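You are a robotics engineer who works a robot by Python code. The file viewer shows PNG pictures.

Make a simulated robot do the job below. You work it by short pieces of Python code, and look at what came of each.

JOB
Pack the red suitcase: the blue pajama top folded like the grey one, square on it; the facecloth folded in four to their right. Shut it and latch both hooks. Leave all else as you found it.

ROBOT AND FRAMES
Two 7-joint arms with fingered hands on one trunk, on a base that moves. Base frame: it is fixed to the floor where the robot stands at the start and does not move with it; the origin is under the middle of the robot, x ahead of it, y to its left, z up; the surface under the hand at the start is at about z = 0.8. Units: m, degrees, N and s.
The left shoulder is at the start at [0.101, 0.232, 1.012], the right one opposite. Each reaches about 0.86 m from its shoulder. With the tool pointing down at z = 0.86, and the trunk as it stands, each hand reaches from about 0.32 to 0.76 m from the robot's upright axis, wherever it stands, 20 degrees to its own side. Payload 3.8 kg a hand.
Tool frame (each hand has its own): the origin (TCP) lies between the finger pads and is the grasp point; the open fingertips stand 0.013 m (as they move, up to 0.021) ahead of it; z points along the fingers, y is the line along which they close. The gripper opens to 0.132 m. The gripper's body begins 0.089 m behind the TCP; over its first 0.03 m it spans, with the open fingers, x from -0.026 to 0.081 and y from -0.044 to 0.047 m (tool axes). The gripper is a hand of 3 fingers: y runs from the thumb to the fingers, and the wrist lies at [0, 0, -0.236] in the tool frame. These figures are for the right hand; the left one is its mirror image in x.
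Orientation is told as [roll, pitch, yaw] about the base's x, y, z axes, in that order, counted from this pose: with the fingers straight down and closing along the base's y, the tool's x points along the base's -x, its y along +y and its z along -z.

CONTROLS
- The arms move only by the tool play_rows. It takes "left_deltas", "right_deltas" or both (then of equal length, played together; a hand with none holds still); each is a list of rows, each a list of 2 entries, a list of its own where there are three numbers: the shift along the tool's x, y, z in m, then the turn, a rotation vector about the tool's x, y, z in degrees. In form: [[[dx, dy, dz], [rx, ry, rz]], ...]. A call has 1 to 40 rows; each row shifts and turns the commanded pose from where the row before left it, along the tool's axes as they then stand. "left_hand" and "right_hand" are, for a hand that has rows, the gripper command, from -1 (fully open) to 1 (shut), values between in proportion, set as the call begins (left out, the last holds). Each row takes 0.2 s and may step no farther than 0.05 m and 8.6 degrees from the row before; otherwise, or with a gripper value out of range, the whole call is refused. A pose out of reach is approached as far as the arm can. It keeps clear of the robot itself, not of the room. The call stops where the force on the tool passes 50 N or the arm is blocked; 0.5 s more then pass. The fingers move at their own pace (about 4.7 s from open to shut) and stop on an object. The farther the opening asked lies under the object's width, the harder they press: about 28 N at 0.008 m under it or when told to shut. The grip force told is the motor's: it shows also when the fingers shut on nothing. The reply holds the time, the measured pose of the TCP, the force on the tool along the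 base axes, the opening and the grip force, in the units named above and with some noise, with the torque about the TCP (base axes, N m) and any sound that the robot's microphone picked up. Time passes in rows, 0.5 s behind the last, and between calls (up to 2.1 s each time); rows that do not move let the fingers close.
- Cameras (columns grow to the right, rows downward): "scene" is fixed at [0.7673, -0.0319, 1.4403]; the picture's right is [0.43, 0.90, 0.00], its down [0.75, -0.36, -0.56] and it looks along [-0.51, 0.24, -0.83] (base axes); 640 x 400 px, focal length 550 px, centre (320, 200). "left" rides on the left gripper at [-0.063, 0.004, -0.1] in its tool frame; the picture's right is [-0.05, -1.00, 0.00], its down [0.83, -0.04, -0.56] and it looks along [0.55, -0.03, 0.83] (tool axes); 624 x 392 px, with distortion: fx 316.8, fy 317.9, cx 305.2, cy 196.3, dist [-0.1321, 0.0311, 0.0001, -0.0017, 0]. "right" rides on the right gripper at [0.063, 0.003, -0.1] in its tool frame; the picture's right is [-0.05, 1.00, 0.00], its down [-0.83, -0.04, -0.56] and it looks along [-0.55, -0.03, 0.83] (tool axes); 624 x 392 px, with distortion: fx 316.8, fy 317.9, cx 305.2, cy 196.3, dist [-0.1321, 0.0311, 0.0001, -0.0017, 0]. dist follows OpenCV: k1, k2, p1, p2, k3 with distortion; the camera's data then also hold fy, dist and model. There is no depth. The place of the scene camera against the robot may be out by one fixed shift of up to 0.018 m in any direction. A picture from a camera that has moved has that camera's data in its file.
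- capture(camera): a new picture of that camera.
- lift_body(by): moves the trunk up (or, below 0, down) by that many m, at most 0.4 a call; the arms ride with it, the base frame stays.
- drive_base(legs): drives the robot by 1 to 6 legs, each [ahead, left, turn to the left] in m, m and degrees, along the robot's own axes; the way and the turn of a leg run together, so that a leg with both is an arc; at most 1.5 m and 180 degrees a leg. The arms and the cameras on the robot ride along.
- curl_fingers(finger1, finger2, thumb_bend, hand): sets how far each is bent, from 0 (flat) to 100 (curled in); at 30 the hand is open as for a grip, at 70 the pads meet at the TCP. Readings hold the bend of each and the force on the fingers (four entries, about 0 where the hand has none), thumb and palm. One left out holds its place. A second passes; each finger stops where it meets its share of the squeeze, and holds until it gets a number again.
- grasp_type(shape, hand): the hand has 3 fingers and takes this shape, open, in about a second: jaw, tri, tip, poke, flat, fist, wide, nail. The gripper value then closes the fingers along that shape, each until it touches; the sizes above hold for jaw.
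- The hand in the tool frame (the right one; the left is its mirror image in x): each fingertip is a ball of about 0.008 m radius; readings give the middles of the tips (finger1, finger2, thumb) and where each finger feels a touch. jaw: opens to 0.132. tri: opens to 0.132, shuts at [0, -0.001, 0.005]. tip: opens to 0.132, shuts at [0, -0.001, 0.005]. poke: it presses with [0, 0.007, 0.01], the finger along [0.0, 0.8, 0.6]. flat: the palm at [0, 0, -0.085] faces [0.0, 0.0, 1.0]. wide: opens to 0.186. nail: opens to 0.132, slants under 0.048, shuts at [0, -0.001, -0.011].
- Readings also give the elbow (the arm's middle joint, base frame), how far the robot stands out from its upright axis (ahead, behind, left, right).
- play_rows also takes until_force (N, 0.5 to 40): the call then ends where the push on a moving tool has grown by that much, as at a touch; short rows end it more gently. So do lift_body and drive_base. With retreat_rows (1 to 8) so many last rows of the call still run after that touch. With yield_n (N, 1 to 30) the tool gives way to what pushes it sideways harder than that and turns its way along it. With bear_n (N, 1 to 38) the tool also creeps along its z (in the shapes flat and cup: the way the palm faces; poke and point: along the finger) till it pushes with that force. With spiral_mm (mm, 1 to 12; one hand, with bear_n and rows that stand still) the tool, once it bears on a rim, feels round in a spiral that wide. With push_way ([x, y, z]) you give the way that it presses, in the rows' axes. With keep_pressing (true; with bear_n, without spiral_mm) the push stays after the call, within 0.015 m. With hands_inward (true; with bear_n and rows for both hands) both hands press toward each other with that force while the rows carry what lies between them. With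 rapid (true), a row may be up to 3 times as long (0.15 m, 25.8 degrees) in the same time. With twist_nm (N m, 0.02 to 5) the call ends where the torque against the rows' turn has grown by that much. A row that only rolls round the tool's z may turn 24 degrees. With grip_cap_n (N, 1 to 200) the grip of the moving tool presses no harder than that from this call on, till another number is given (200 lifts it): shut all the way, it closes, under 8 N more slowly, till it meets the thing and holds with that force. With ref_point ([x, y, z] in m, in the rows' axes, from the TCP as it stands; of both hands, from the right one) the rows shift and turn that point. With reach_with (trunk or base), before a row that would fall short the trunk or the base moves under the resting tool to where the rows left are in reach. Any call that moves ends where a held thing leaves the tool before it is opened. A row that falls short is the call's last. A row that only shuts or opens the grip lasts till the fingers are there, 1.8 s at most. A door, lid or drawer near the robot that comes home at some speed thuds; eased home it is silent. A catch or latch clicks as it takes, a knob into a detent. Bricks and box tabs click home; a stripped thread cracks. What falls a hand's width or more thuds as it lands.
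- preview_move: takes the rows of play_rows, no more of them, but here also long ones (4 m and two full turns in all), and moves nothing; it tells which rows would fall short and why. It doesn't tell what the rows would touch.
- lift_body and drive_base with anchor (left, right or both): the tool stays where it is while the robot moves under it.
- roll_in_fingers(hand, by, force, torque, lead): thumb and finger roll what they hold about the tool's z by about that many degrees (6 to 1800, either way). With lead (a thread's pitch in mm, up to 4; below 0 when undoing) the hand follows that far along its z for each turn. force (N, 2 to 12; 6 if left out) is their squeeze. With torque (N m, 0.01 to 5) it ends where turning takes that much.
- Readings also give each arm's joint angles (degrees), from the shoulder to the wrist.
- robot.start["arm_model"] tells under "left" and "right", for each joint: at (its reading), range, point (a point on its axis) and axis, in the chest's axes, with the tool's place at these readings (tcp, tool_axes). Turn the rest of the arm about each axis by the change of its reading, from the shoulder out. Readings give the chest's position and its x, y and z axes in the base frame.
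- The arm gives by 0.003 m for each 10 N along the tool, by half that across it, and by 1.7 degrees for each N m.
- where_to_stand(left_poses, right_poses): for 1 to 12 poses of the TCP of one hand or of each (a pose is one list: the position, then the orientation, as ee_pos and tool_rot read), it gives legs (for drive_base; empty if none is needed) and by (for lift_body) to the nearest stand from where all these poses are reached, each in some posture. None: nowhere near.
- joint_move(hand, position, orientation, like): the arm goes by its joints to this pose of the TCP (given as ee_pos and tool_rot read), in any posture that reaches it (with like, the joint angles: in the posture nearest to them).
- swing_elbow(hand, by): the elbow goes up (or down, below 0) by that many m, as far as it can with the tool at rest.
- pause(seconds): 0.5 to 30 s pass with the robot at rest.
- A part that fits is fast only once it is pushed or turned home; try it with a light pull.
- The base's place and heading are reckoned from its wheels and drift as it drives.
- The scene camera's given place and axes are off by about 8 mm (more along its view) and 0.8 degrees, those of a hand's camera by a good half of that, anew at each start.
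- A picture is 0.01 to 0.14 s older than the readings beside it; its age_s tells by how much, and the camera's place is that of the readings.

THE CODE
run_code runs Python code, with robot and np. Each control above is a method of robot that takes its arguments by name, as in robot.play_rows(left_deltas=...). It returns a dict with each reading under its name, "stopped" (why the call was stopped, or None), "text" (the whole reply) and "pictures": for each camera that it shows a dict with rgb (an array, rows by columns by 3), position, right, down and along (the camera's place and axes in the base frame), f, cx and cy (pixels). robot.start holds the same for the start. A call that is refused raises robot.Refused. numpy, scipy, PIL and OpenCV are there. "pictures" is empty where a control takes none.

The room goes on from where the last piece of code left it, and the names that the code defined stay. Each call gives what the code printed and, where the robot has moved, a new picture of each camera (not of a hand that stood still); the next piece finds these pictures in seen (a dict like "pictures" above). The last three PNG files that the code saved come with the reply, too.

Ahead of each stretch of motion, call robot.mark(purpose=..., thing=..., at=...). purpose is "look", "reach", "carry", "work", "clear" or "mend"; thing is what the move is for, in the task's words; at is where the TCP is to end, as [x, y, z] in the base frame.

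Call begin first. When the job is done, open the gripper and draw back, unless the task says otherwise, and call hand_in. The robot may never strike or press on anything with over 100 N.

Request:
begin()

```text
The code runs in /workdir/runs/start0.
clock: 0.0
left_ee_pos: [0.4954, 0.3233, 0.9483]
left_tool_rot: [0.0, -0.4, -0.2]
left_contact_force: [0.0, 0.0, 0.0]
left_wrist_torque: [0.0, 0.0, 0.0]
left_width: 0.1319
left_gripper_force: 0.1
left_shape: jaw
left_bend: [30.0, 30.0, 30.0]
left_finger forces: [0.0, 0.1, 0.1, 0.1, 0.0, 0.1]
left_fingertips: [[-0.0113, 0.0738, 0.0043], [0.0112, 0.074, 0.0051], [0.0005, -0.0746, 0.0032]]
left_joint angles: [148.2, 91.5, -96.2, 101.4, -67.4, 98.1, -49.9]
left_elbow: [0.253, 0.492, 1.1301]
right_ee_pos: [0.3688, -0.0522, 0.9724]
right_tool_rot: [0.2, 0.1, -0.3]
right_contact_force: [0.0, 0.0, 0.0]
right_wrist_torque: [0.0, 0.0, 0.0]
right_width: 0.1319
right_gripper_force: 0.0
right_shape: jaw
right_bend: [30.0, 30.0, 30.0]
right_finger forces: [0.1, 0.0, 0.1, 0.1, 0.1, 0.0]
right_fingertips: [[0.0121, 0.0738, 0.0047], [-0.0119, 0.0737, 0.0045], [0.0001, -0.075, 0.0039]]
right_joint angles: [143.4, 57.4, -68.2, 116.2, 121.9, -97.9, 5.3]
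right_elbow: [0.37, -0.3461, 1.152]
trunk travel left (down, up): [-0.296, 0.186]
robot x, y, heading: [0.0021, 0.0009, -0.0]
stands out: [0.58, 0.29, 0.57, 0.41]
chest position: [0.0556, -0.0001, 0.9979]
chest axes: [[0.8409, 0.0, -0.5411], [0.0, 1.0, 0.0], [0.5411, 0.0, 0.8409]]
at 0 s; pictures: scene, right, left
```

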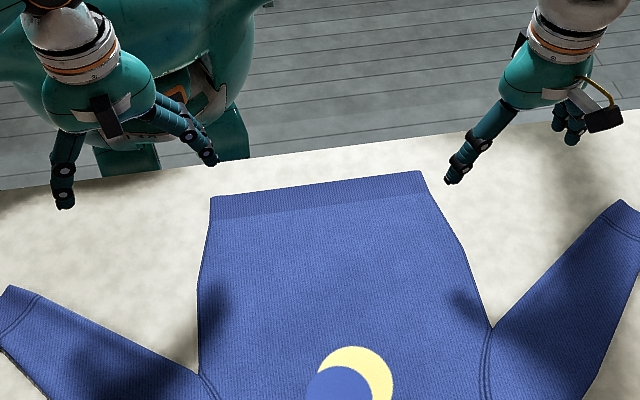

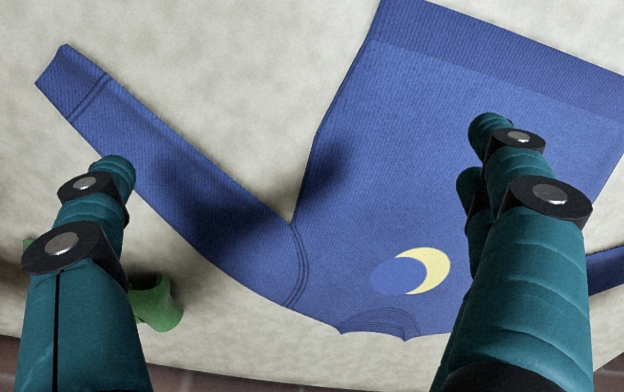

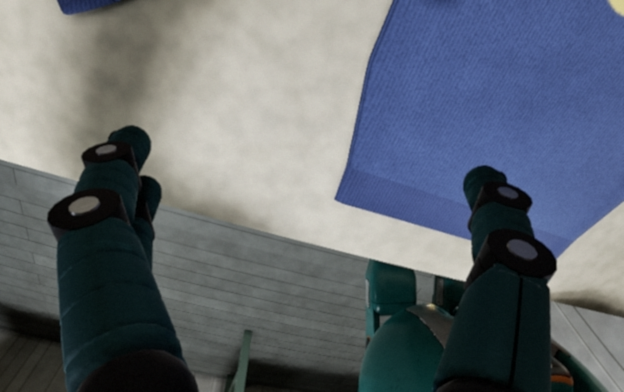

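```python
import numpy as np, cv2
from PIL import Image
s=robot.start
print(s.keys())
for k,v in s['pictures'].items():
    print(k,{a:(b if a!='rgb' else b.shape) for a,b in v.items()})
print(s['arm_model'])
print([m for m in dir(robot) if not m.startswith('_')])
for k,v in s['pictures'].items():
    Image.fromarray(v['rgb']).resize((v['rgb'].shape[1]*2,v['rgb'].shape[0]*2),Image.LANCZOS).save(f'{k}.png')
```

```text
dict_keys(['stopped', 'text', 'clock', 'left_ee_pos', 'left_tool_rot', 'left_contact_force', 'left_wrist_torque', 'left_width', 'left_gripper_force', 'left_shape', 'left_bend', 'left_finger forces', 'left_fingertips', 'left_joint angles', 'left_elbow', 'right_ee_pos', 'right_tool_rot', 'right_contact_force', 'right_wrist_torque', 'right_width', 'right_gripper_force', 'right_shape', 'right_bend', 'right_finger forces', 'right_fingertips', 'right_joint angles', 'right_elbow', 'trunk travel left (down, up)', 'robot x, y, heading', 'stands out', 'chest position', 'chest axes', 'pictures', 'arm_model'])
scene {'position': array([ 0.7673, -0.0319,  1.4403]), 'right': array([0.4287, 0.9034, 0.    ]), 'down': array([ 0.7485, -0.3552, -0.56  ]), 'along': array([-0.5059,  0.2401, -0.8285]), 'f': 549.5, 'cx': 320.0, 'cy': 200.0, 'age_s': 0.112, 'rgb': (400, 640, 3)}
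right {'position': array([ 0.3064, -0.0491,  1.0727]), 'right': array([0.0573, 0.9984, 0.0022]), 'down': array([ 0.8309, -0.0489,  0.5543]), 'along': array([ 0.5534, -0.0299, -0.8324]), 'f': 316.8, 'cx': 305.2, 'cy': 196.3, 'fy': 317.9, 'dist': array([-1.321e-01,  3.110e-02,  1.000e-04, -1.700e-03,  0.000e+00]), 'model': 'radial', 'age_s': 0.019, 'rgb': (392, 624, 3)}
left {'position': array([0.5567, 0.3264, 1.0488]), 'right': array([ 0.0488, -0.9988,  0.0017]), 'down': array([-0.835 , -0.0399,  0.5488]), 'along': array([-0.5481, -0.0283, -0.8359]), 'f': 316.8, 'cx': 305.2, 'cy': 196.3, 'fy': 317.9, 'dist': array([-1.321e-01,  3.110e-02,  1.000e-04, -1.700e-03,  0.000e+00]), 'model': 'radial', 'age_s': 0.034, 'rgb': (392, 624, 3)}
{'left': {'at': [148.21, 91.48, -96.18, 101.4, -67.42, 98.05, -49.93], 'range': [[-66.0, 170.0], [-23.0, 147.0], [-147.0, 147.0], [2.0, 144.0], [-164.0, 164.0], [-115.0, 115.0], [-172.0, 172.0]], 'point': [[0.02, 0.1739, 0.0], [0.0307, 0.2318, 0.0361], [0.0445, 0.3141, 0.0848], [0.0943, 0.4921, 0.2177], [0.1549, 0.4531, 0.2866], [0.2674, 0.3236, 0.3941], [0.2974, 0.3236, 0.348]], 'axis': [[0.0, -0.9553, -0.2955], [-0.85, -0.1557, 0.5033], [-0.1426, -0.8517, -0.5043], [0.7904, 0.2087, -0.5759], [-0.5558, 0.6397, -0.531], [0.5413, 0.7632, 0.3528], [-0.5469, 0.0009, 0.8372]], 'slides': [False, False, False, False, False, False, False], 'tcp': [0.3966, 0.3234, 0.1962], 'tool_axes': [[-0.8372, 0.0031, -0.5469], [0.0031, 1.0, 0.001], [0.5469, -0.0009, -0.8372]]}, 'right': {'at': [143.4, 57.42, -68.17, 116.23, 121.93, -97.89, 5.3], 'range': [[-66.0, 170.0], [-23.0, 147.0], [-147.0, 147.0], [2.0, 144.0], [-164.0, 164.0], [-115.0, 115.0], [-172.0, 172.0]], 'point': [[0.02, -0.1739, 0.0], [0.0322, -0.232, 0.0351], [0.0762, -0.2742, 0.1102], [0.1807, -0.3464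, 0.2991], [0.1794, -0.2525, 0.3326], [0.1494, -0.0528, 0.347], [0.1791, -0.0527, 0.3007]], 'axis': [[0.0, -0.9553, 0.2955], [0.8028, -0.1762, -0.5696], [0.4552, -0.4359, 0.7764], [-0.8884, -0.1646, 0.4285], [-0.1483, 0.9864, 0.0714], [0.8385, 0.0872, 0.5378], [0.5397, 0.0029, -0.8419]], 'slides': [False, False, False, False, False, False, False], 'tcp': [0.2769, -0.0522, 0.148], 'tool_axes': [[-0.8419, 0.0052, -0.5397], [0.0029, 1.0, 0.0053], [0.5397, 0.0029, -0.8419]]}}
['Refused', 'start']
at 0 s; pictures: scene.png, right.png, left.png
```

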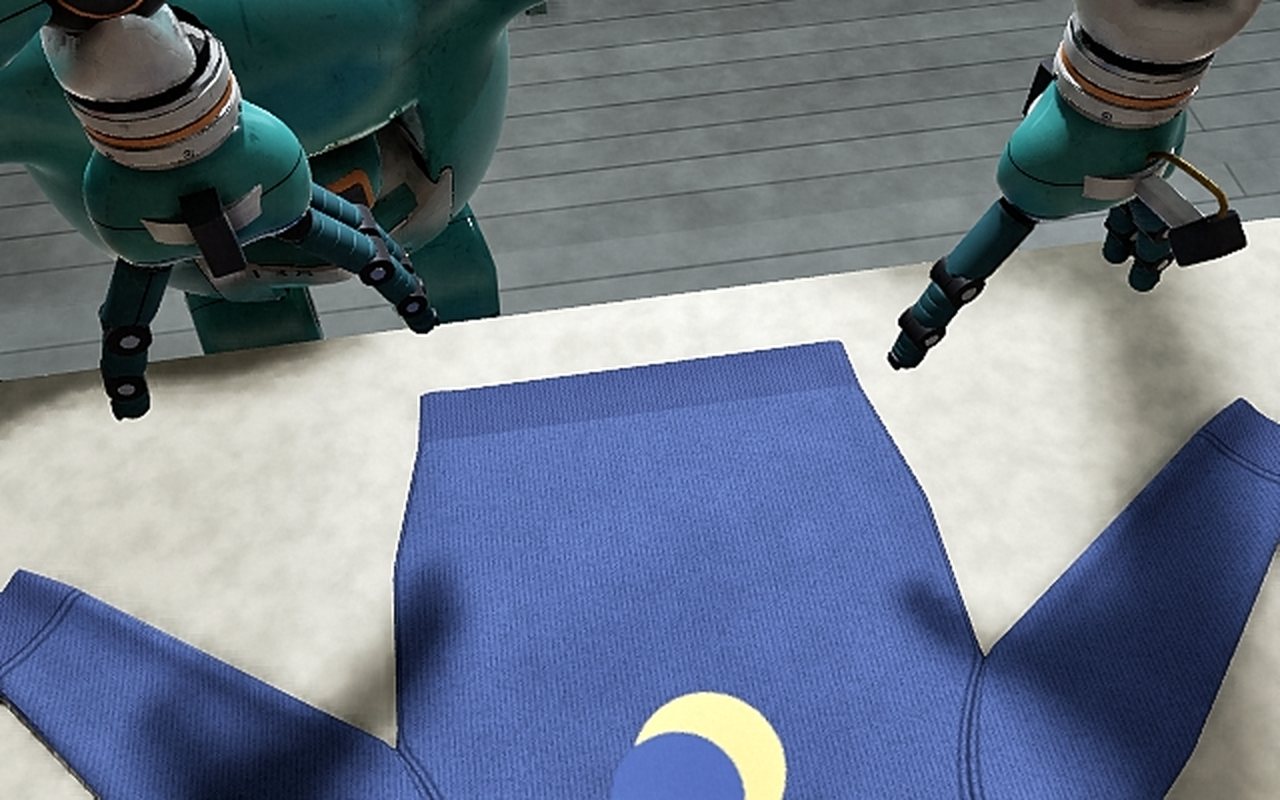

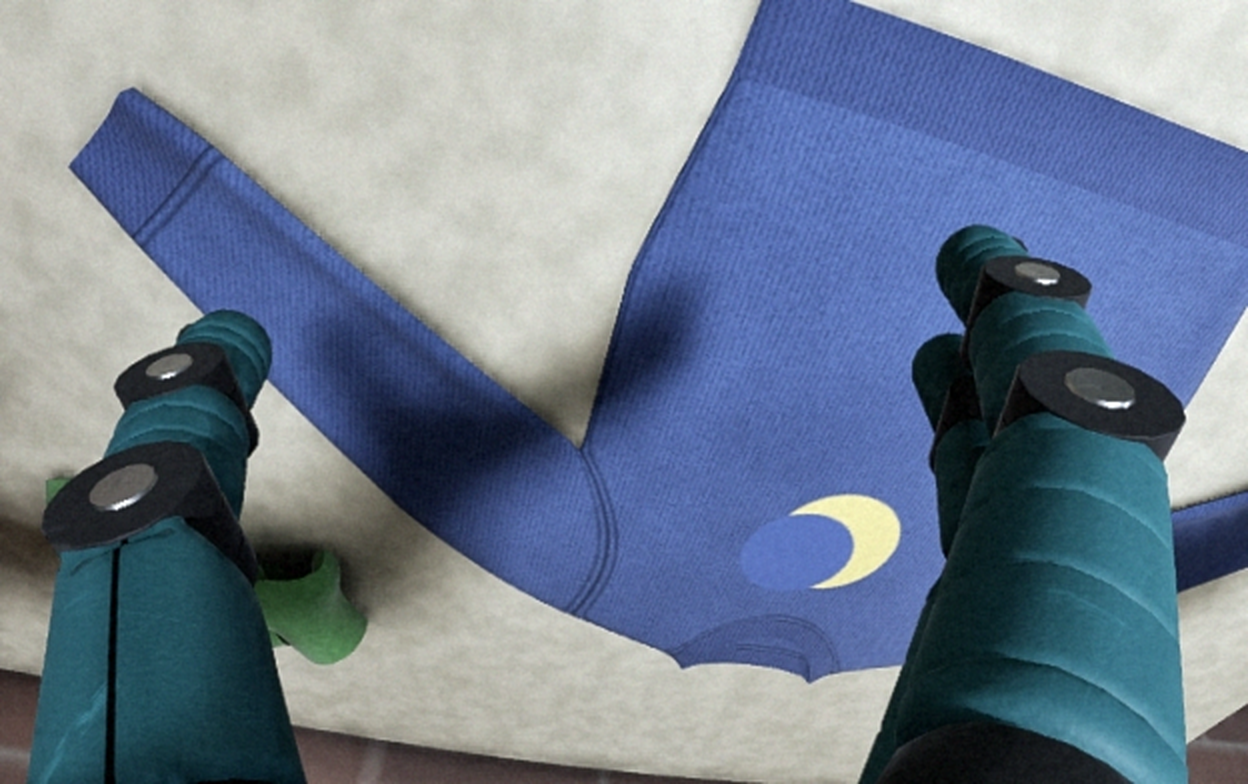

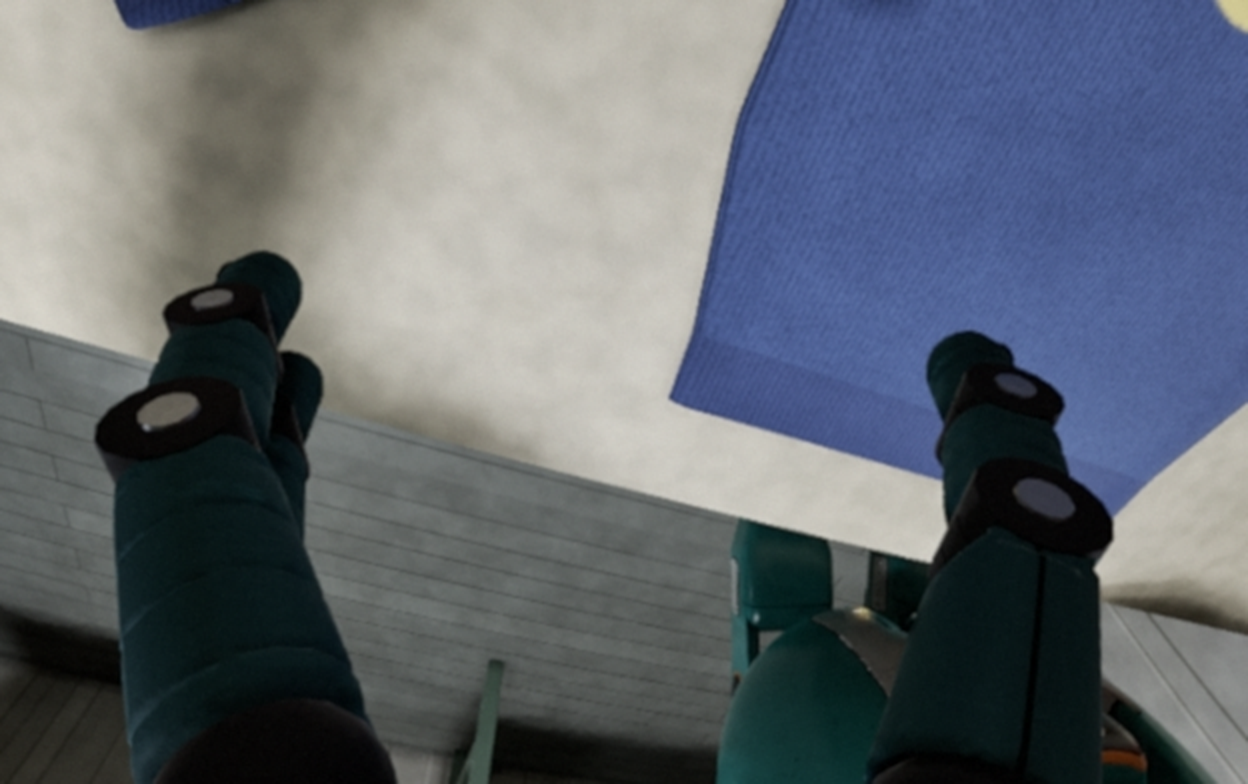

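```python
import numpy as np, cv2
from PIL import Image, ImageDraw
from scipy.spatial.transform import Rotation as Rot
np.set_printoptions(precision=4,suppress=True,linewidth=160)
def camR(p): return np.array([p['right'],p['down'],p['along']],float)
def proj(p,X):
    X=np.asarray(X,float); sh=X.shape[:-1]
    c=(X.reshape(-1,3)-p['position'])@camR(p).T
    z=np.where(c[:,2]>1e-3,c[:,2],np.nan)
    x=c[:,0]/z;y=c[:,1]/z
    if 'dist' in p:
        k1,k2,p1,p2,k3=p['dist'];r2=x*x+y*y
        bad=r2>2.2
        rad=1+k1*r2+k2*r2*r2+k3*r2**3
        x,y=x*rad+2*p1*x*y+p2*(r2+2*x*x), y*rad+p1*(r2+2*y*y)+2*p2*x*y
        x[bad]=np.nan
    return np.stack([p['f']*x+p['cx'],p.get('fy',p['f'])*y+p['cy']],-1).reshape(sh+(2,))
def ray(p,u,v):
    if 'dist' in p:
        K=np.array([[p['f'],0,p['cx']],[0,p['fy'],p['cy']],[0,0,1.]])
        q=cv2.undistortPointsIter(np.array([[[u,v]]],float),K,np.array(p['dist'],float),None,None,(3,100,1e-9))[0,0]
    else: q=[(u-p['cx'])/p['f'],(v-p['cy'])/p['f']]
    d=camR(p).T@np.array([q[0],q[1],1.]); return d/np.linalg.norm(d)
def onz(p,u,v,z=0.8):
    d=ray(p,u,v); t=(z-p['position'][2])/d[2]; return p['position']+t*d
def tri(obs):
    A=np.zeros((3,3));b=np.zeros(3)
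    for p,u,v in obs:
        d=ray(p,u,v);M=np.eye(3)-np.outer(d,d);A+=M;b+=M@p['position']
    X=np.linalg.solve(A,b)
    return X,[float(np.linalg.norm(np.cross(X-p['position'],ray(p,u,v)))) for p,u,v in obs]
def ortho(p,z=0.8,xr=(0.1,1.0),yr=(-0.6,0.8),res=0.001,grid=0.1):
    xs=np.arange(xr[1],xr[0],-res);ys=np.arange(yr[1],yr[0],-res)
    X,Y=np.meshgrid(xs,ys,indexing='ij')
    uv=proj(p,np.stack([X,Y,np.full_like(X,z)],-1))
    uv=np.nan_to_num(uv,nan=-10).astype(np.float32)
    im=cv2.remap(p['rgb'],uv[...,0],uv[...,1],cv2.INTER_CUBIC)
    if grid:
        for x in np.arange(np.ceil(xr[0]/grid)*grid,xr[1],grid):
            r=int(round((xr[1]-x)/res));cv2.line(im,(0,r),(im.shape[1],r),(255,255,0),1);cv2.putText(im,f'{x:.2f}',(2,r-2),0,0.4,(255,60,60),1)
        for y in np.arange(np.ceil(yr[0]/grid)*grid,yr[1],grid):
            c=int(round((yr[1]-y)/res));cv2.line(im,(c,0),(c,im.shape[0]),(255,255,0),1);cv2.putText(im,f'{y:.2f}',(c+2,12),0,0.4,(255,60,60),1)
    return im
def save(im,name): Image.fromarray(im).save(name)
def big(p,name,k=2,box=None):
    im=Image.fromarray(p['rgb'] if isinstance(p,dict) else p)
    if box: im=im.crop(box)
    im.resize((int(im.width*k),int(im.height*k)),Image.LANCZOS).save(name)
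P0=robot.start['pictures']
for k in P0: save(ortho(P0[k],xr=(0.1,1.2)),f'o_{k}.png')
```

```text
at 0 s; pictures: o_scene.png, o_right.png, o_left.png
```

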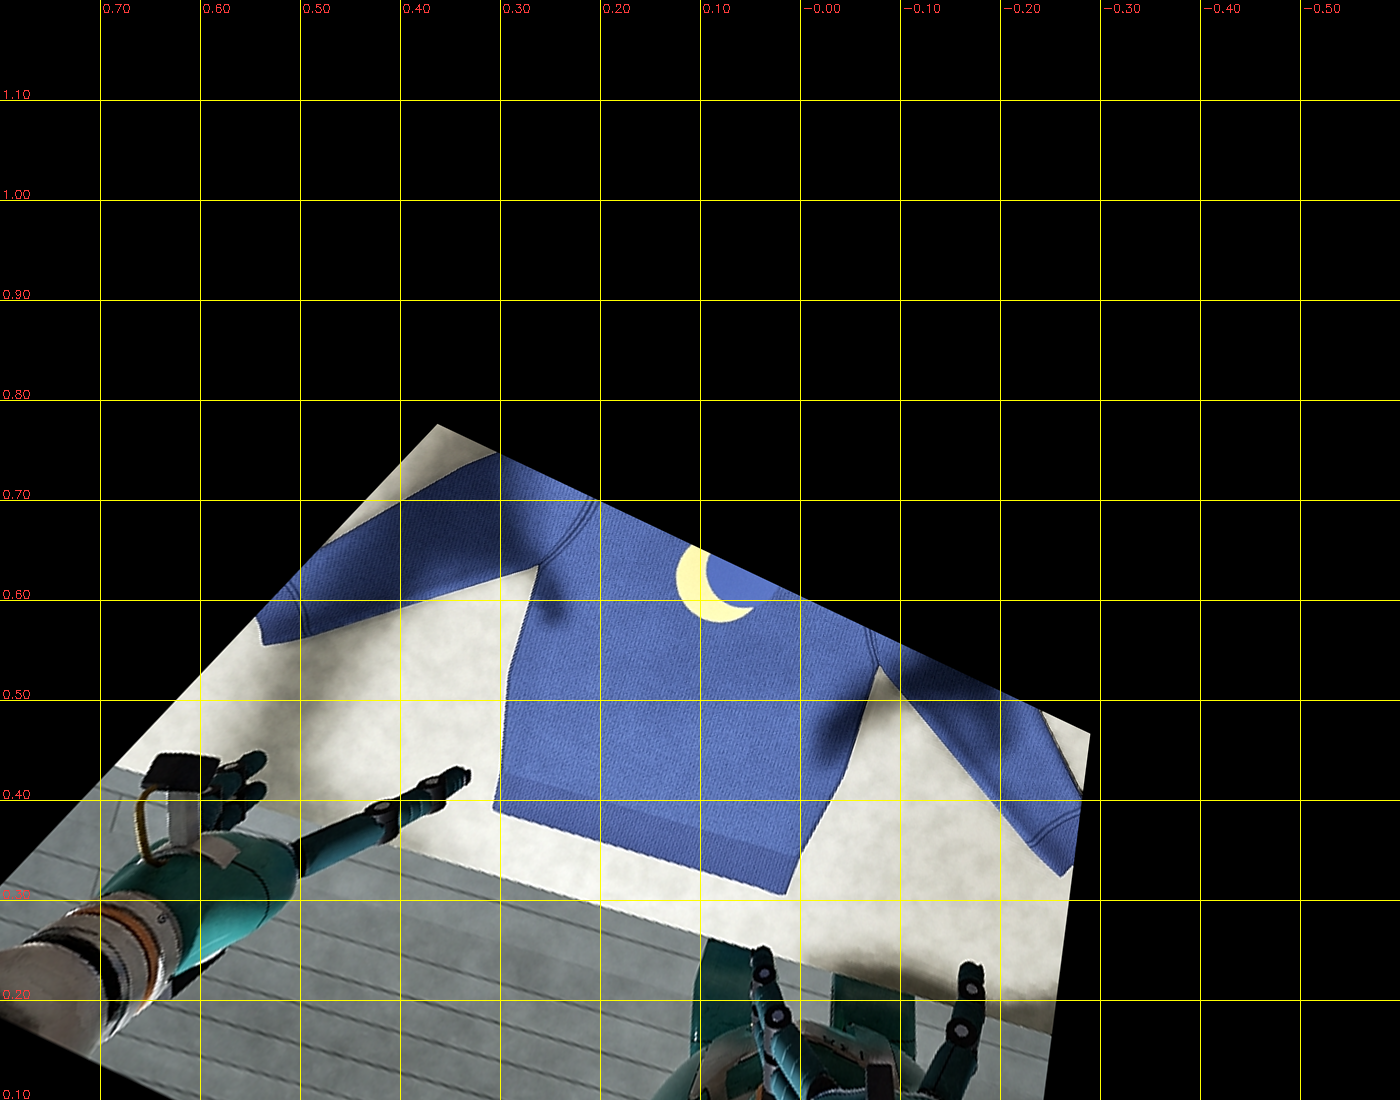

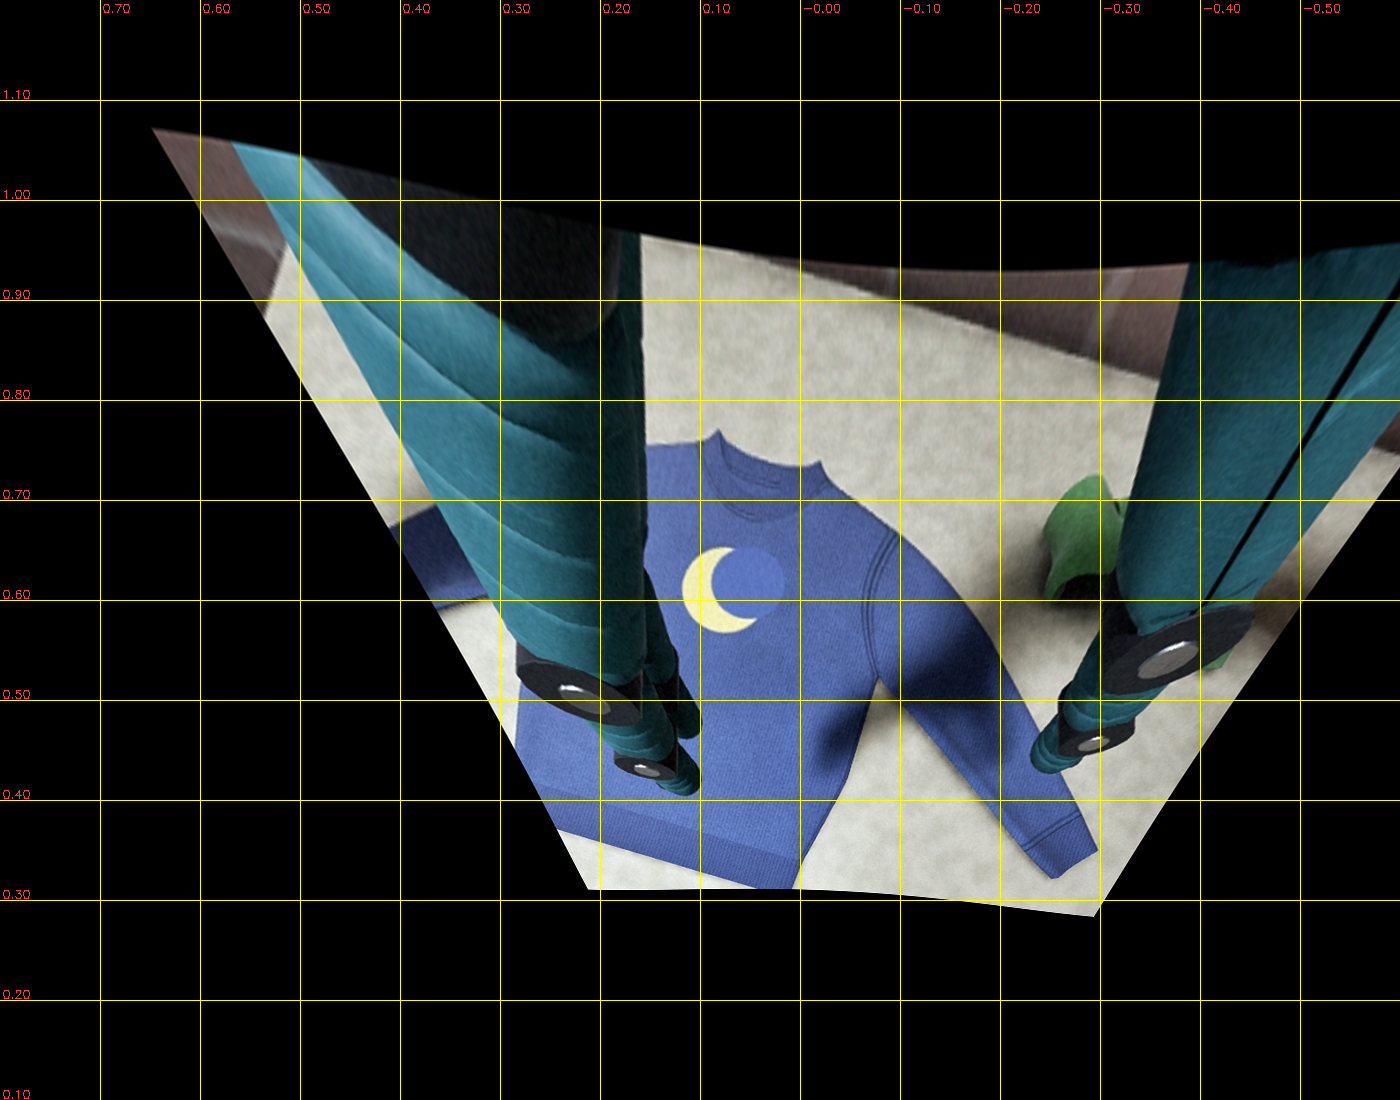

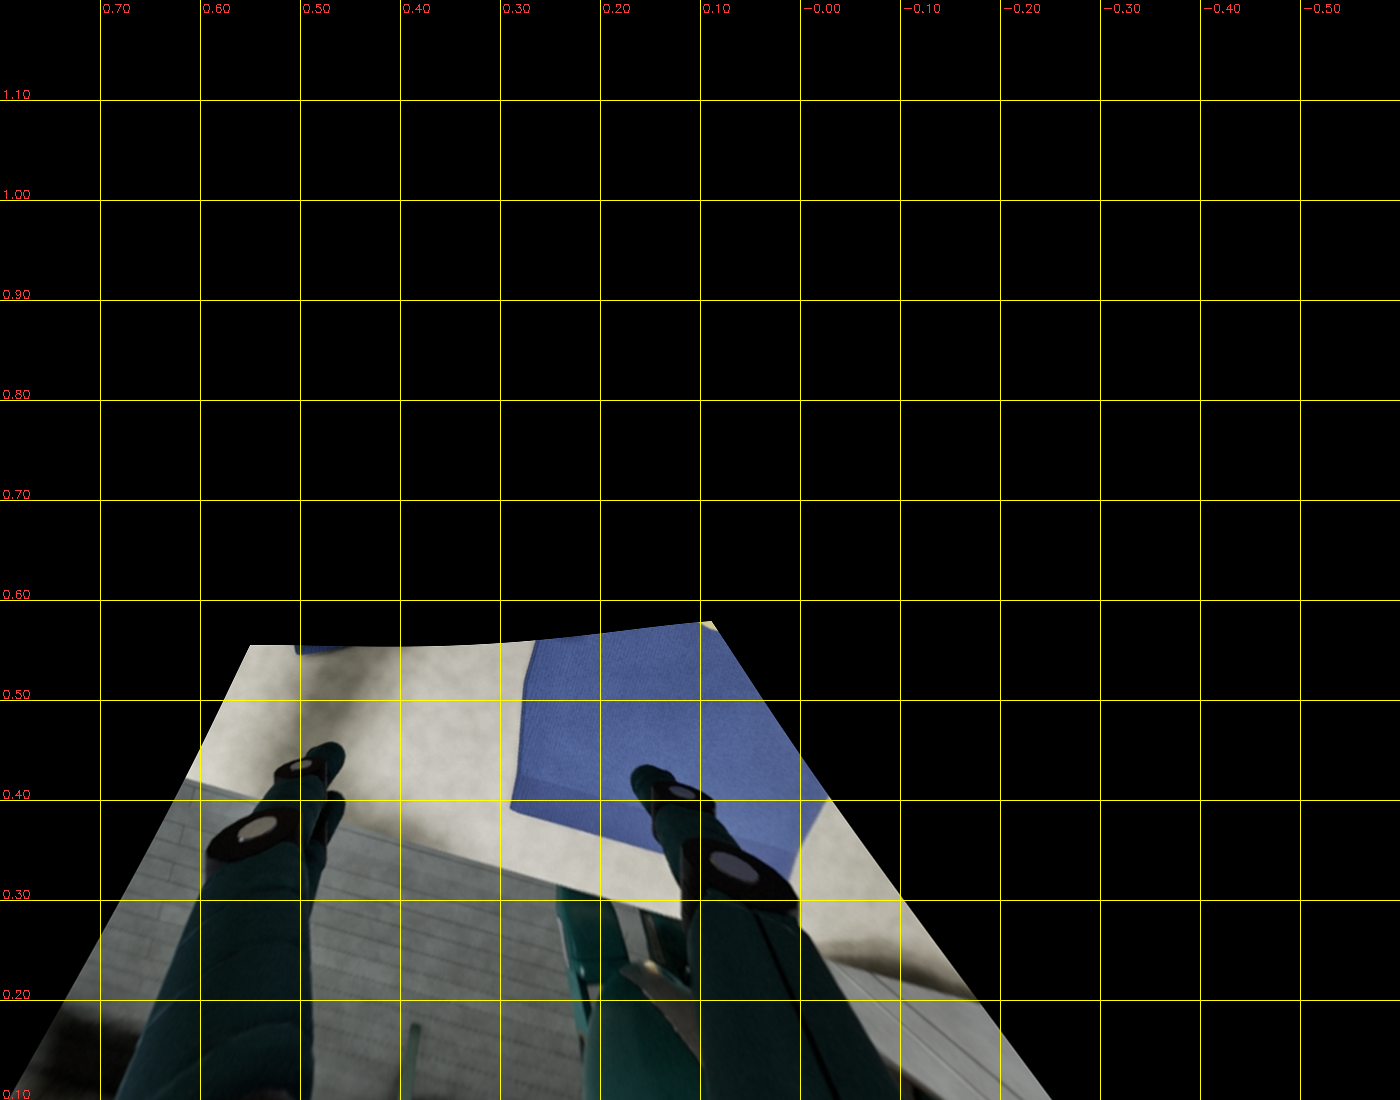

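```python
R0=np.diag([-1.,1,-1])
def Rof(rpy): return Rot.from_euler('xyz',rpy,degrees=True).as_matrix()@R0
def rpyof(R): return Rot.from_matrix(R@R0).as_euler('xyz',degrees=True)
S=dict(robot.start)
LOG=[]
def upd(r,show=True):
    global S
    for k,v in r.items():
        if k!='pictures': S[k]=v
    LOG.append(r)
    if show: brief(r)
    return r
def brief(r):
    print('t',r.get('clock'),'stopped:',r.get('stopped'))
    for h in('left','right'):
        if h+'_ee_pos' in r:
            print(' ',h,r[h+'_ee_pos'],r[h+'_tool_rot'],'F',r[h+'_contact_force'],'w',r[h+'_width'],'g',r[h+'_gripper_force'],'q',r.get(h+'_joint angles'))
    extra=[l for l in r['text'].split('\n') if not any(l.startswith(k) for k in('left_','right_','clock','chest','stands','trunk','robot x'))]
    if extra: print('  ',' | '.join(extra))
def cur(h): return np.array(S[h+'_ee_pos'],float),Rof(S[h+'_tool_rot'])
def to_rows(p0,R0_,poses):
    rows=[];p,R=p0,R0_
    for q,Q in poses:
        rows.append([(R.T@(q-p)).tolist(),Rot.from_matrix(R.T@Q).as_rotvec(degrees=True).tolist()]);p,R=q,Q
    return rows
def dense(p0,Ra,wps,m=60,smooth=True):
    # wps: list of (pos,R). returns dense list with rounded corners
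    P=[p0];Rs=[Ra]
    for q,Q in wps:
        q=np.array(q,float);pa,Rb=P[-1],Rs[-1]
        rv=Rot.from_matrix(Q@Rb.T).as_rotvec()
        n=max(2,int(max(np.linalg.norm(q-pa)/0.002,np.degrees(np.linalg.norm(rv))/0.35)))
        for t in np.linspace(0,1,n+1)[1:]:
            P.append(pa+(q-pa)*t);Rs.append(Rot.from_rotvec(rv*t).as_matrix()@Rb)
    P=np.array(P)
    if smooth and len(wps)>1:
        w=int(smooth) if smooth is not True else 12
        Q=P.copy()
        for i in range(len(P)):
            k=min(w,i,len(P)-1-i);Q[i]=P[i-k:i+k+1].mean(0)
        P=Q
    return P,Rs
def cost(P,Rs,step,rot):
    d=np.linalg.norm(np.diff(P,axis=0),axis=1)/step
    a=np.array([np.degrees(np.linalg.norm(Rot.from_matrix(Rs[i].T@Rs[i+1]).as_rotvec())) for i in range(len(Rs)-1)])/rot
    return np.r_[0,np.cumsum(np.maximum(d,a))]
def sample(P,Rs,c,n):
    out=[]
    for t in np.linspace(0,c[-1],n+1)[1:]:
        i=int(min(max(np.searchsorted(c,t),1),len(c)-1));f=0 if c[i]==c[i-1] else (t-c[i-1])/(c[i]-c[i-1])
        rv=Rot.from_matrix(Rs[i]@Rs[i-1].T).as_rotvec()
        out.append((P[i-1]+(P[i]-P[i-1])*f,Rot.from_rotvec(rv*f).as_matrix()@Rs[i-1]))
    return out
def plan(step=0.04,rot=7.5,n=None,smooth=True,tail=0,**hands):
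    D={}
    for h,w in hands.items():
        p,R=cur(h);P,Rs=dense(p,R,w,smooth=smooth);D[h]=(P,Rs,cost(P,Rs,step,rot))
    N=max(max(1,int(np.ceil(d[2][-1]))) for d in D.values())
    if n: N=max(N,n)
    return {h+'_deltas':to_rows(*cur(h),sample(*D[h],N))+[[[0,0,0],[0,0,0]]]*tail for h in D}
def preview(**k):
    r=robot.preview_move(**k);print(r['text']);return r
def play(rows,show=True,**k):
    n=len(next(iter(rows.values())))
    for i in range(0,n,40):
        r=upd(robot.play_rows(**{a:b[i:i+40] for a,b in rows.items()},**k),show)
        if r['stopped']: break
    return r
rows=plan(right=[([0.36,-0.17,1.16],Rof([0,0,-75])@Rot.from_euler('y',-15,degrees=True).as_matrix())])
print(len(rows['right_deltas']));preview(**rows)
R=Rof([0,0,-75])@Rot.from_euler('y',-15,degrees=True).as_matrix()
print(R@np.array([-0.55,-0.03,0.83]),R[:,2])
```

```text
11
right hand would fall short: row 9, 10, 11 (row 9: joint 1, 6 at its end (1 is at the shoulder); short by 0.018 m and 6.0 degrees; the last pose is in reach with the trunk moved by 0.1 m; with reach_with the robot looks for a place from which the rows are in reach)
right fingertips at the last pose, as now bent (base frame): [[0.429, -0.141, 1.152], [0.435, -0.163, 1.159], [0.288, -0.19, 1.156]]
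[ 0.1641 -0.7284 -0.6594] [ 0.067  -0.25   -0.9659]
at 0 s; pictures: scene
```

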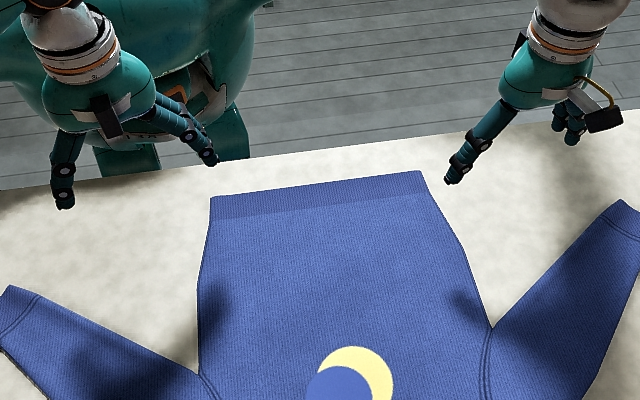

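```python
def Ry(a): return Rot.from_euler('y',a,degrees=True).as_matrix()
def Rx(a): return Rot.from_euler('x',a,degrees=True).as_matrix()
def Rz(a): return Rot.from_euler('z',a,degrees=True).as_matrix()
for p,yaw,t in [([0.36,-0.2,1.08],-80,-20),([0.36,-0.25,1.12],-80,-25),([0.38,-0.22,1.10],-85,-20)]:
    rows=plan(right=[(p,Rof([0,0,yaw])@Ry(t))]);preview(**rows)
```

```text
right hand would fall short: row 11 (row 11: joint 1, 6 at its end (1 is at the shoulder); short by 0.018 m and 7.0 degrees; the last pose is in reach with the trunk moved by 0.05 m; with reach_with the robot looks for a place from which the rows are in reach)
right fingertips at the last pose, as now bent (base frame): [[0.431, -0.178, 1.071], [0.435, -0.2, 1.08], [0.287, -0.214, 1.076]]
right hand would fall short: row 9, 10, 11, 12 (row 9: joint 1, 6 at its end (1 is at the shoulder); short by 0.015 m and 5.0 degrees; another posture of the arm reaches the last pose; with reach_with the robot looks for a place from which the rows are in reach)
right fingertips at the last pose, as now bent (base frame): [[0.431, -0.228, 1.111], [0.435, -0.25, 1.121], [0.286, -0.264, 1.117]]
right hand would fall short: row 10, 11, 12 (row 10: joint 1, 6 at its end (1 is at the shoulder); short by 0.005 m and 2.0 degrees; the last pose is in reach with the trunk moved by -0.05 m; with reach_with the robot looks for a place from which the rows are in reach)
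right fingertips at the last pose, as now bent (base frame): [[0.453, -0.204, 1.092], [0.455, -0.226, 1.1], [0.305, -0.228, 1.097]]
at 0 s; pictures: scene
```

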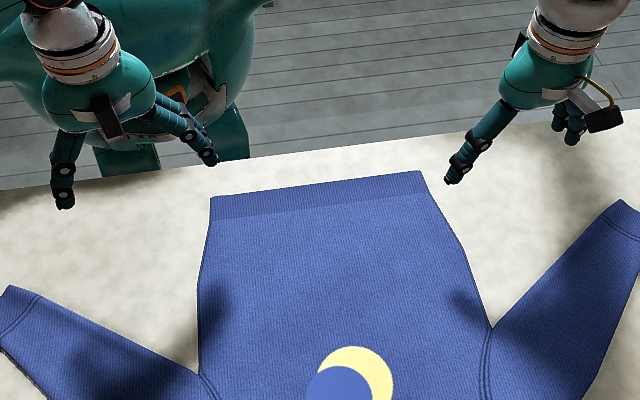

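```python
AM=robot.start['arm_model']
from scipy.optimize import least_squares
def fk(h,q,chest=None,full=False):
    m=AM[h];R=np.eye(3);t=np.zeros(3);pts=[]
    for i in range(7):
        a=np.array(m['axis'][i]);a/=np.linalg.norm(a);p=np.array(m['point'][i])
        pts.append(R@p+t)
        Q=Rot.from_rotvec(a*np.radians(q[i]-m['at'][i])).as_matrix()
        t=t+R@(p-Q@p);R=R@Q
    P=R@np.array(m['tcp'])+t;T=R@np.array(m['tool_axes']).T
    cp,cR=chest if chest is not None else (np.array(S['chest position']),np.array(S['chest axes']).T)
    if full: return cp+cR@P,cR@T,[cp+cR@x for x in pts]
    return cp+cR@P,cR@T
for h in('left','right'):
    p,R,pts=fk(h,S[h+'_joint angles'],full=True);print(p,rpyof(R),np.array(pts))
for p,yaw,t in [([0.38,-0.18,1.08],-80,-8),([0.40,-0.18,1.10],-85,-10),([0.42,-0.2,1.10],-90,-12)]:
    rows=plan(right=[(p,Rof([0,0,yaw])@Ry(t))]);preview(**rows)
```

```text
[0.495  0.3236 0.9481] [-0.0317 -0.3198 -0.1246] [[0.0724 0.1738 0.9871]
 [0.101  0.2317 1.0116]
 [0.1389 0.314  1.0451]
 [0.2526 0.4921 1.1299]
 [0.3409 0.4531 1.155 ]
 [0.4937 0.3237 1.1844]
 [0.4939 0.3237 1.1294]]
[ 0.3687 -0.0523  0.9724] [ 0.1422  0.0898 -0.3242] [[ 0.0724 -0.174   0.9871]
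 [ 0.1017 -0.2321  1.01  ]
 [ 0.1793 -0.2743  1.0493]
 [ 0.3694 -0.3464  1.1516]
 [ 0.3865 -0.2525  1.1805]
 [ 0.3692 -0.0528  1.2088]
 [ 0.3691 -0.0527  1.1538]]
every row is in reach
right fingertips at the last pose, as now bent (base frame): [[0.451, -0.156, 1.074], [0.455, -0.179, 1.077], [0.306, -0.194, 1.076]]
every row is in reach
right fingertips at the last pose, as now bent (base frame): [[0.473, -0.163, 1.093], [0.475, -0.186, 1.097], [0.325, -0.187, 1.096]]
right hand would fall short: row 13 (row 13: joint 1, 6 at its end (1 is at the shoulder); short by 0.011 m and 5.0 degrees; another posture of the arm reaches the last pose; with reach_with the robot looks for a place from which the rows are in reach)
right fingertips at the last pose, as now bent (base frame): [[0.494, -0.189, 1.093], [0.494, -0.213, 1.098], [0.345, -0.201, 1.096]]
at 0 s; pictures: scene
```

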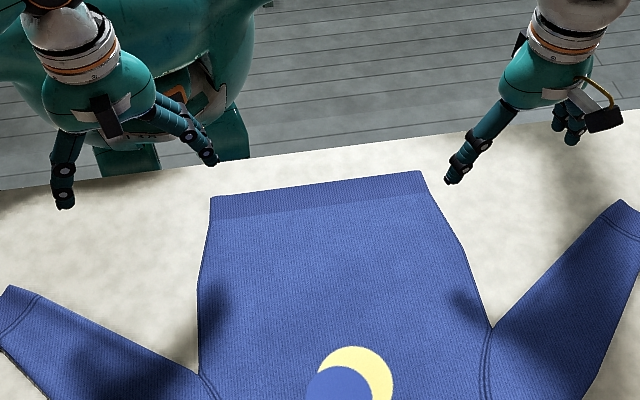

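```python
robot.mark(purpose='look',thing='red suitcase and grey pajama top',at=[0.40,-0.18,1.10])
r=play(plan(right=[([0.40,-0.18,1.10],Rof([0,0,-85])@Ry(-10))]))
print(r['pictures'].keys())
```

```text
t 2.9 stopped: None
  left [0.4954, 0.3233, 0.9484] [-0.1, -0.4, -0.2] F [0.0, -0.1, 0.1] w 0.1319 g 0.0 q [148.2, 91.5, -96.2, 101.4, -67.4, 98.0, -49.9]
  right [0.3997, -0.1801, 1.1] [0.1, -9.8, -85.3] F [0.0, 0.0, -0.1] w 0.1319 g 0.1 q [169.6, 69.9, -90.2, 100.0, 130.3, -115.2, 63.3]
   right joints allow a turn about the tool's z of: [100.0, -230.0]
dict_keys([])
at 3 s; pictures: scene, right
```

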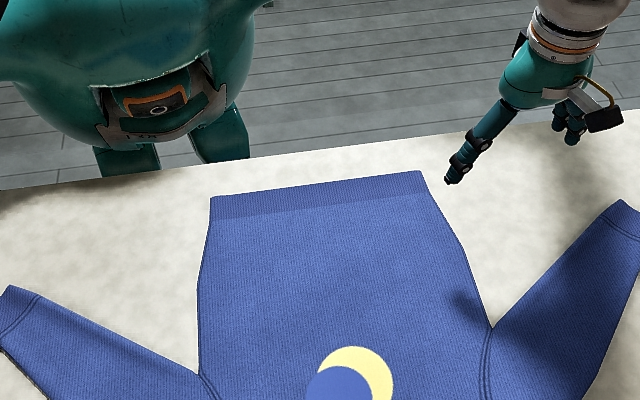

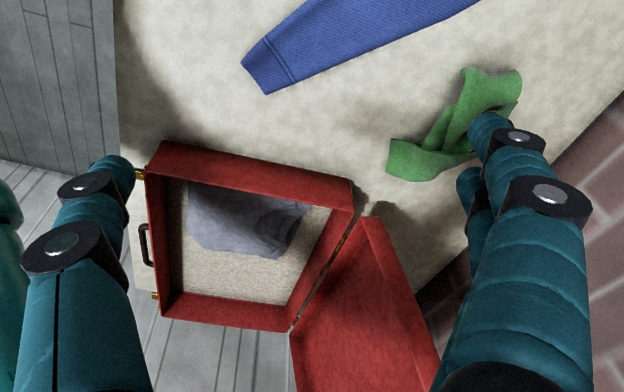

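```python
L1=dict(seen)
def cap(c,n=4):
    ps=[robot.capture(camera=c)['pictures'][c] for _ in range(n)]
    p=dict(ps[-1]);p['rgb']=np.mean([q['rgb'].astype(float) for q in ps],0).round().astype(np.uint8);return p
A1=cap('right',6);SC1=cap('scene',4)
big(A1,'a.png',4,(110,120,400,392))
big(A1,'b.png',6,(370,50,540,200))
save(ortho(A1,xr=(-0.1,0.9),yr=(-1.1,0.1)),'o.png')
```

```text
at 3 s; pictures: a.png, b.png, o.png
```

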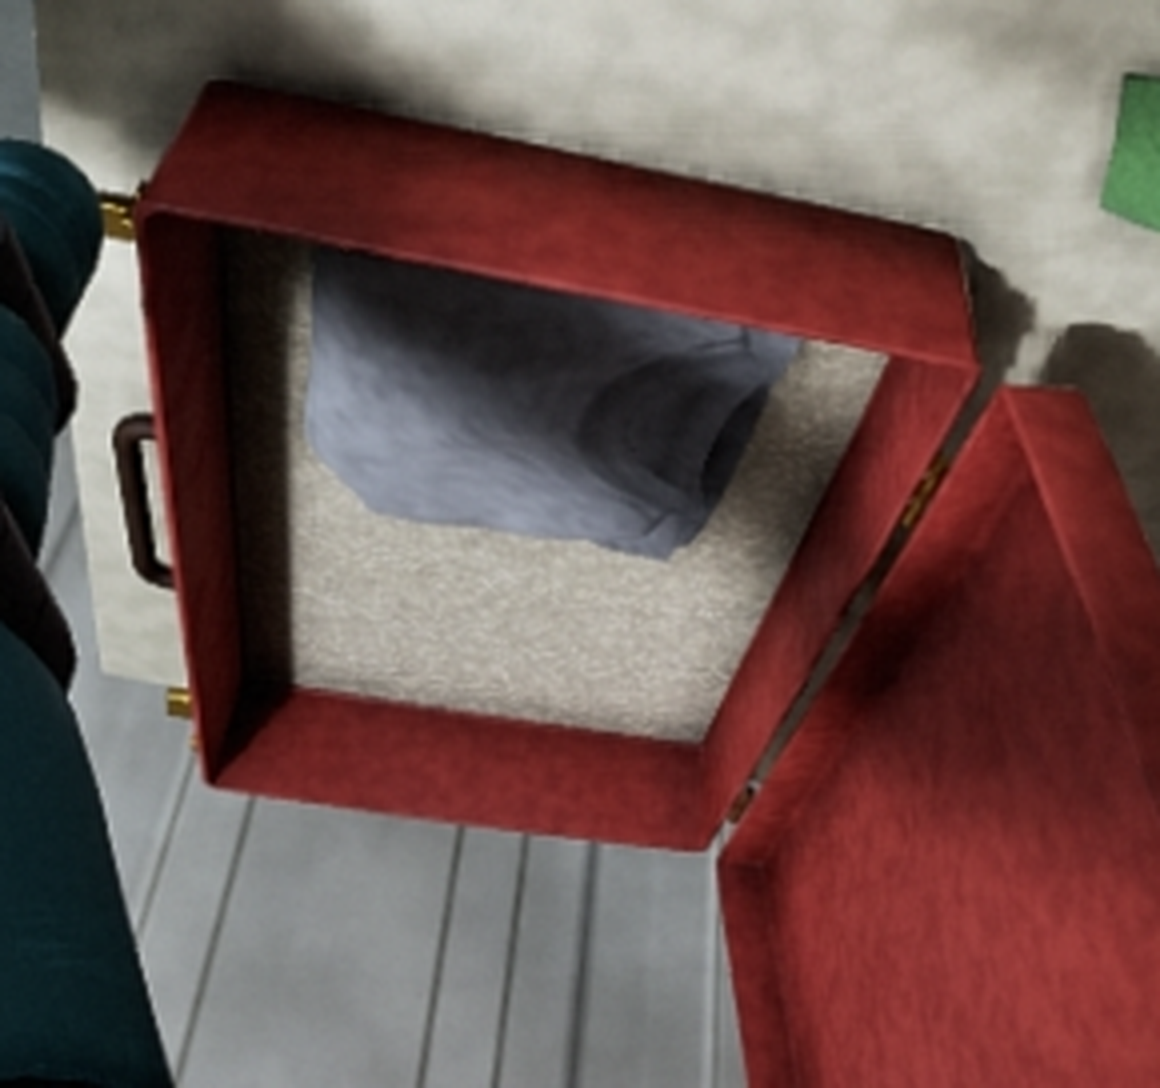

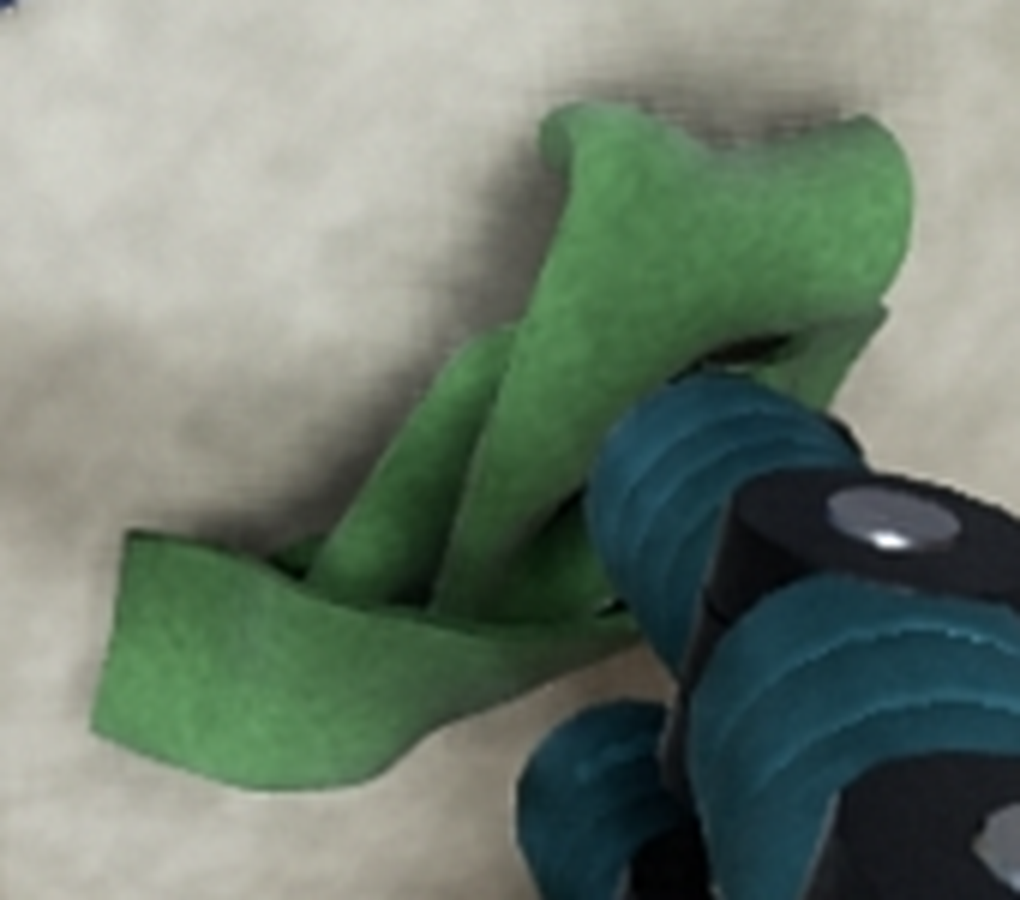

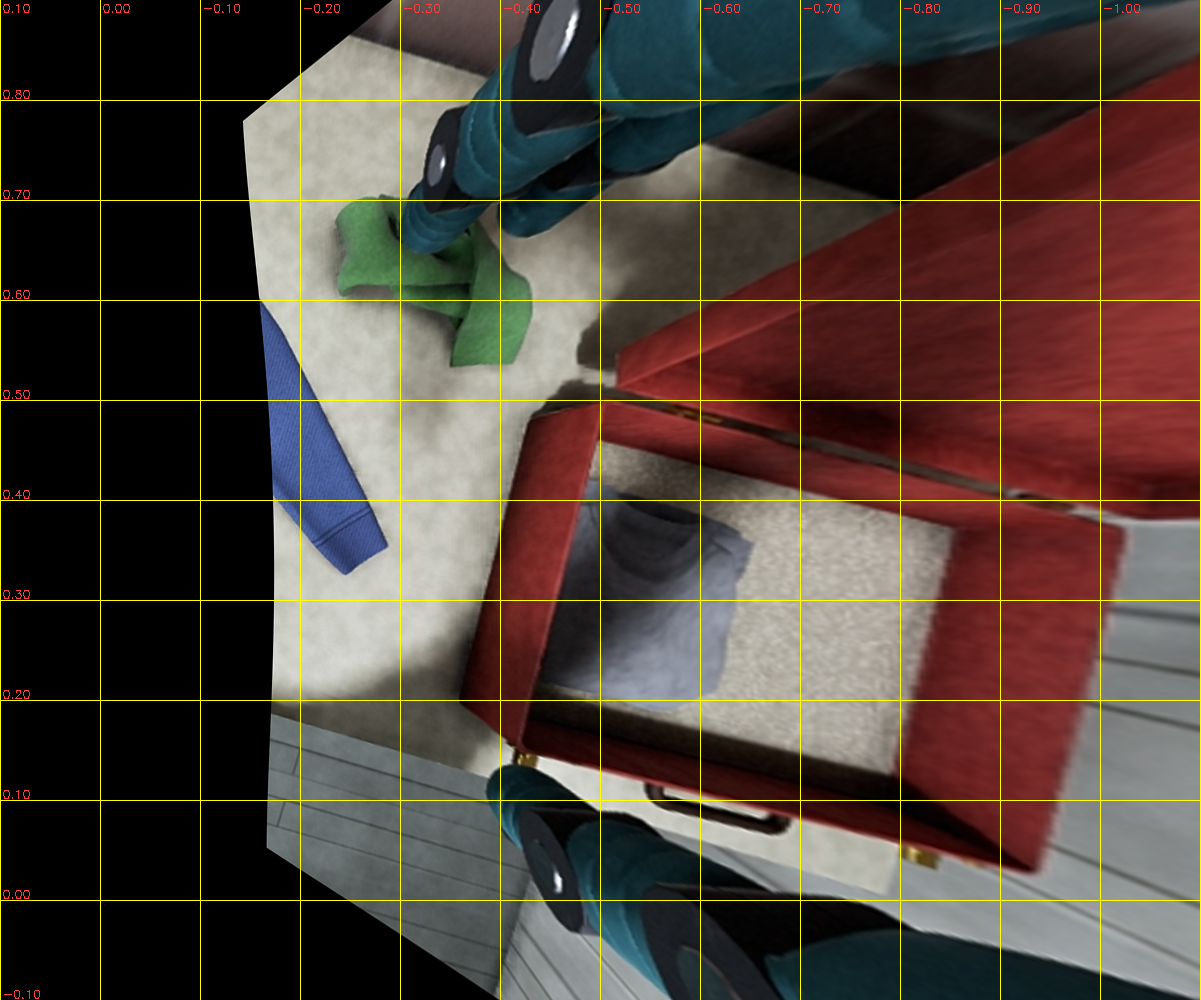

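```python
for p,yaw,t in [([0.24,-0.50,1.0],-15,10),([0.24,-0.50,1.0],-15,0),([0.22,-0.50,1.0],-15,5)]:
    R=Rof([0,0,yaw])@Ry(t)
    rows=plan(right=[(p,R)]);preview(**rows)
    c=np.array(p)+R@np.array([0.063,0.003,-0.1]);d=R@np.array([-0.55,-0.03,0.83]);print(c,c+d*(0.82-c[2])/d[2])
for nm,(u,v) in dict(FLb=(163,140),BLb=(351,180),FRin=(183,291),BRin=(285,305)).items(): print(nm,onz(A1,u,v,0.8))
for z in(0.86,0.87,0.88):
  print(z,[onz(A1,u,v,z)[:2] for u,v in [(144,171),(355,211),(161,316),(288,333)]])
```

```text
right hand would fall short: row 2, 3, 4, 5, 6, 7, 8, 9, 10 (row 2: joint 1, 6 at its end (1 is at the shoulder); short by 0.013 m and 2.0 degrees; another posture of the arm reaches the last pose; with reach_with the robot looks for a place from which the rows are in reach)
right fingertips at the last pose, as now bent (base frame): [[0.248, -0.426, 0.998], [0.271, -0.432, 0.994], [0.222, -0.573, 0.998]]
[ 0.1976 -0.4855  1.1094] [ 0.3169 -0.5273  0.82  ]
right hand would fall short: row 2, 3, 4, 5, 6, 7, 8, 9, 10 (row 2: joint 1, 6 at its end (1 is at the shoulder); short by 0.025 m and 5.0 degrees; another posture of the arm reaches the last pose; with reach_with the robot looks for a place from which the rows are in reach)
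right fingertips at the last pose, as now bent (base frame): [[0.249, -0.426, 0.996], [0.272, -0.432, 0.996], [0.222, -0.573, 0.998]]
[ 0.1799 -0.4808  1.1   ] [ 0.3565 -0.5386  0.82  ]
right hand would fall short: row 2, 3, 4, 5, 6, 7, 8, 9, 10 (row 2: joint 1, 6 at its end (1 is at the shoulder); short by 0.029 m and 5.0 degrees; another posture of the arm reaches the last pose; with reach_with the robot looks for a place from which the rows are in reach)
right fingertips at the last pose, as now bent (base frame): [[0.228, -0.426, 0.997], [0.252, -0.432, 0.995], [0.202, -0.573, 0.997]]
[ 0.1686 -0.4831  1.1051] [ 0.3158 -0.5327  0.82  ]
FLb [ 0.1994 -0.3597  0.8   ]
BLb [ 0.4852 -0.4316  0.8   ]
FRin [ 0.1247 -0.7921  0.8   ]
BRin [ 0.3725 -0.852   0.8   ]
0.86 [array([ 0.1895, -0.3696]), array([ 0.4855, -0.4413]), array([ 0.0823, -0.8068]), array([ 0.3814, -0.885 ])]
0.87 [array([ 0.1958, -0.3615]), array([ 0.4828, -0.4309]), array([ 0.0919, -0.7853]), array([ 0.3818, -0.8611])]
0.88 [array([ 0.2021, -0.3533]), array([ 0.4801, -0.4205]), array([ 0.1015, -0.7638]), array([ 0.3823, -0.8372])]
at 3 s; pictures: scene
```

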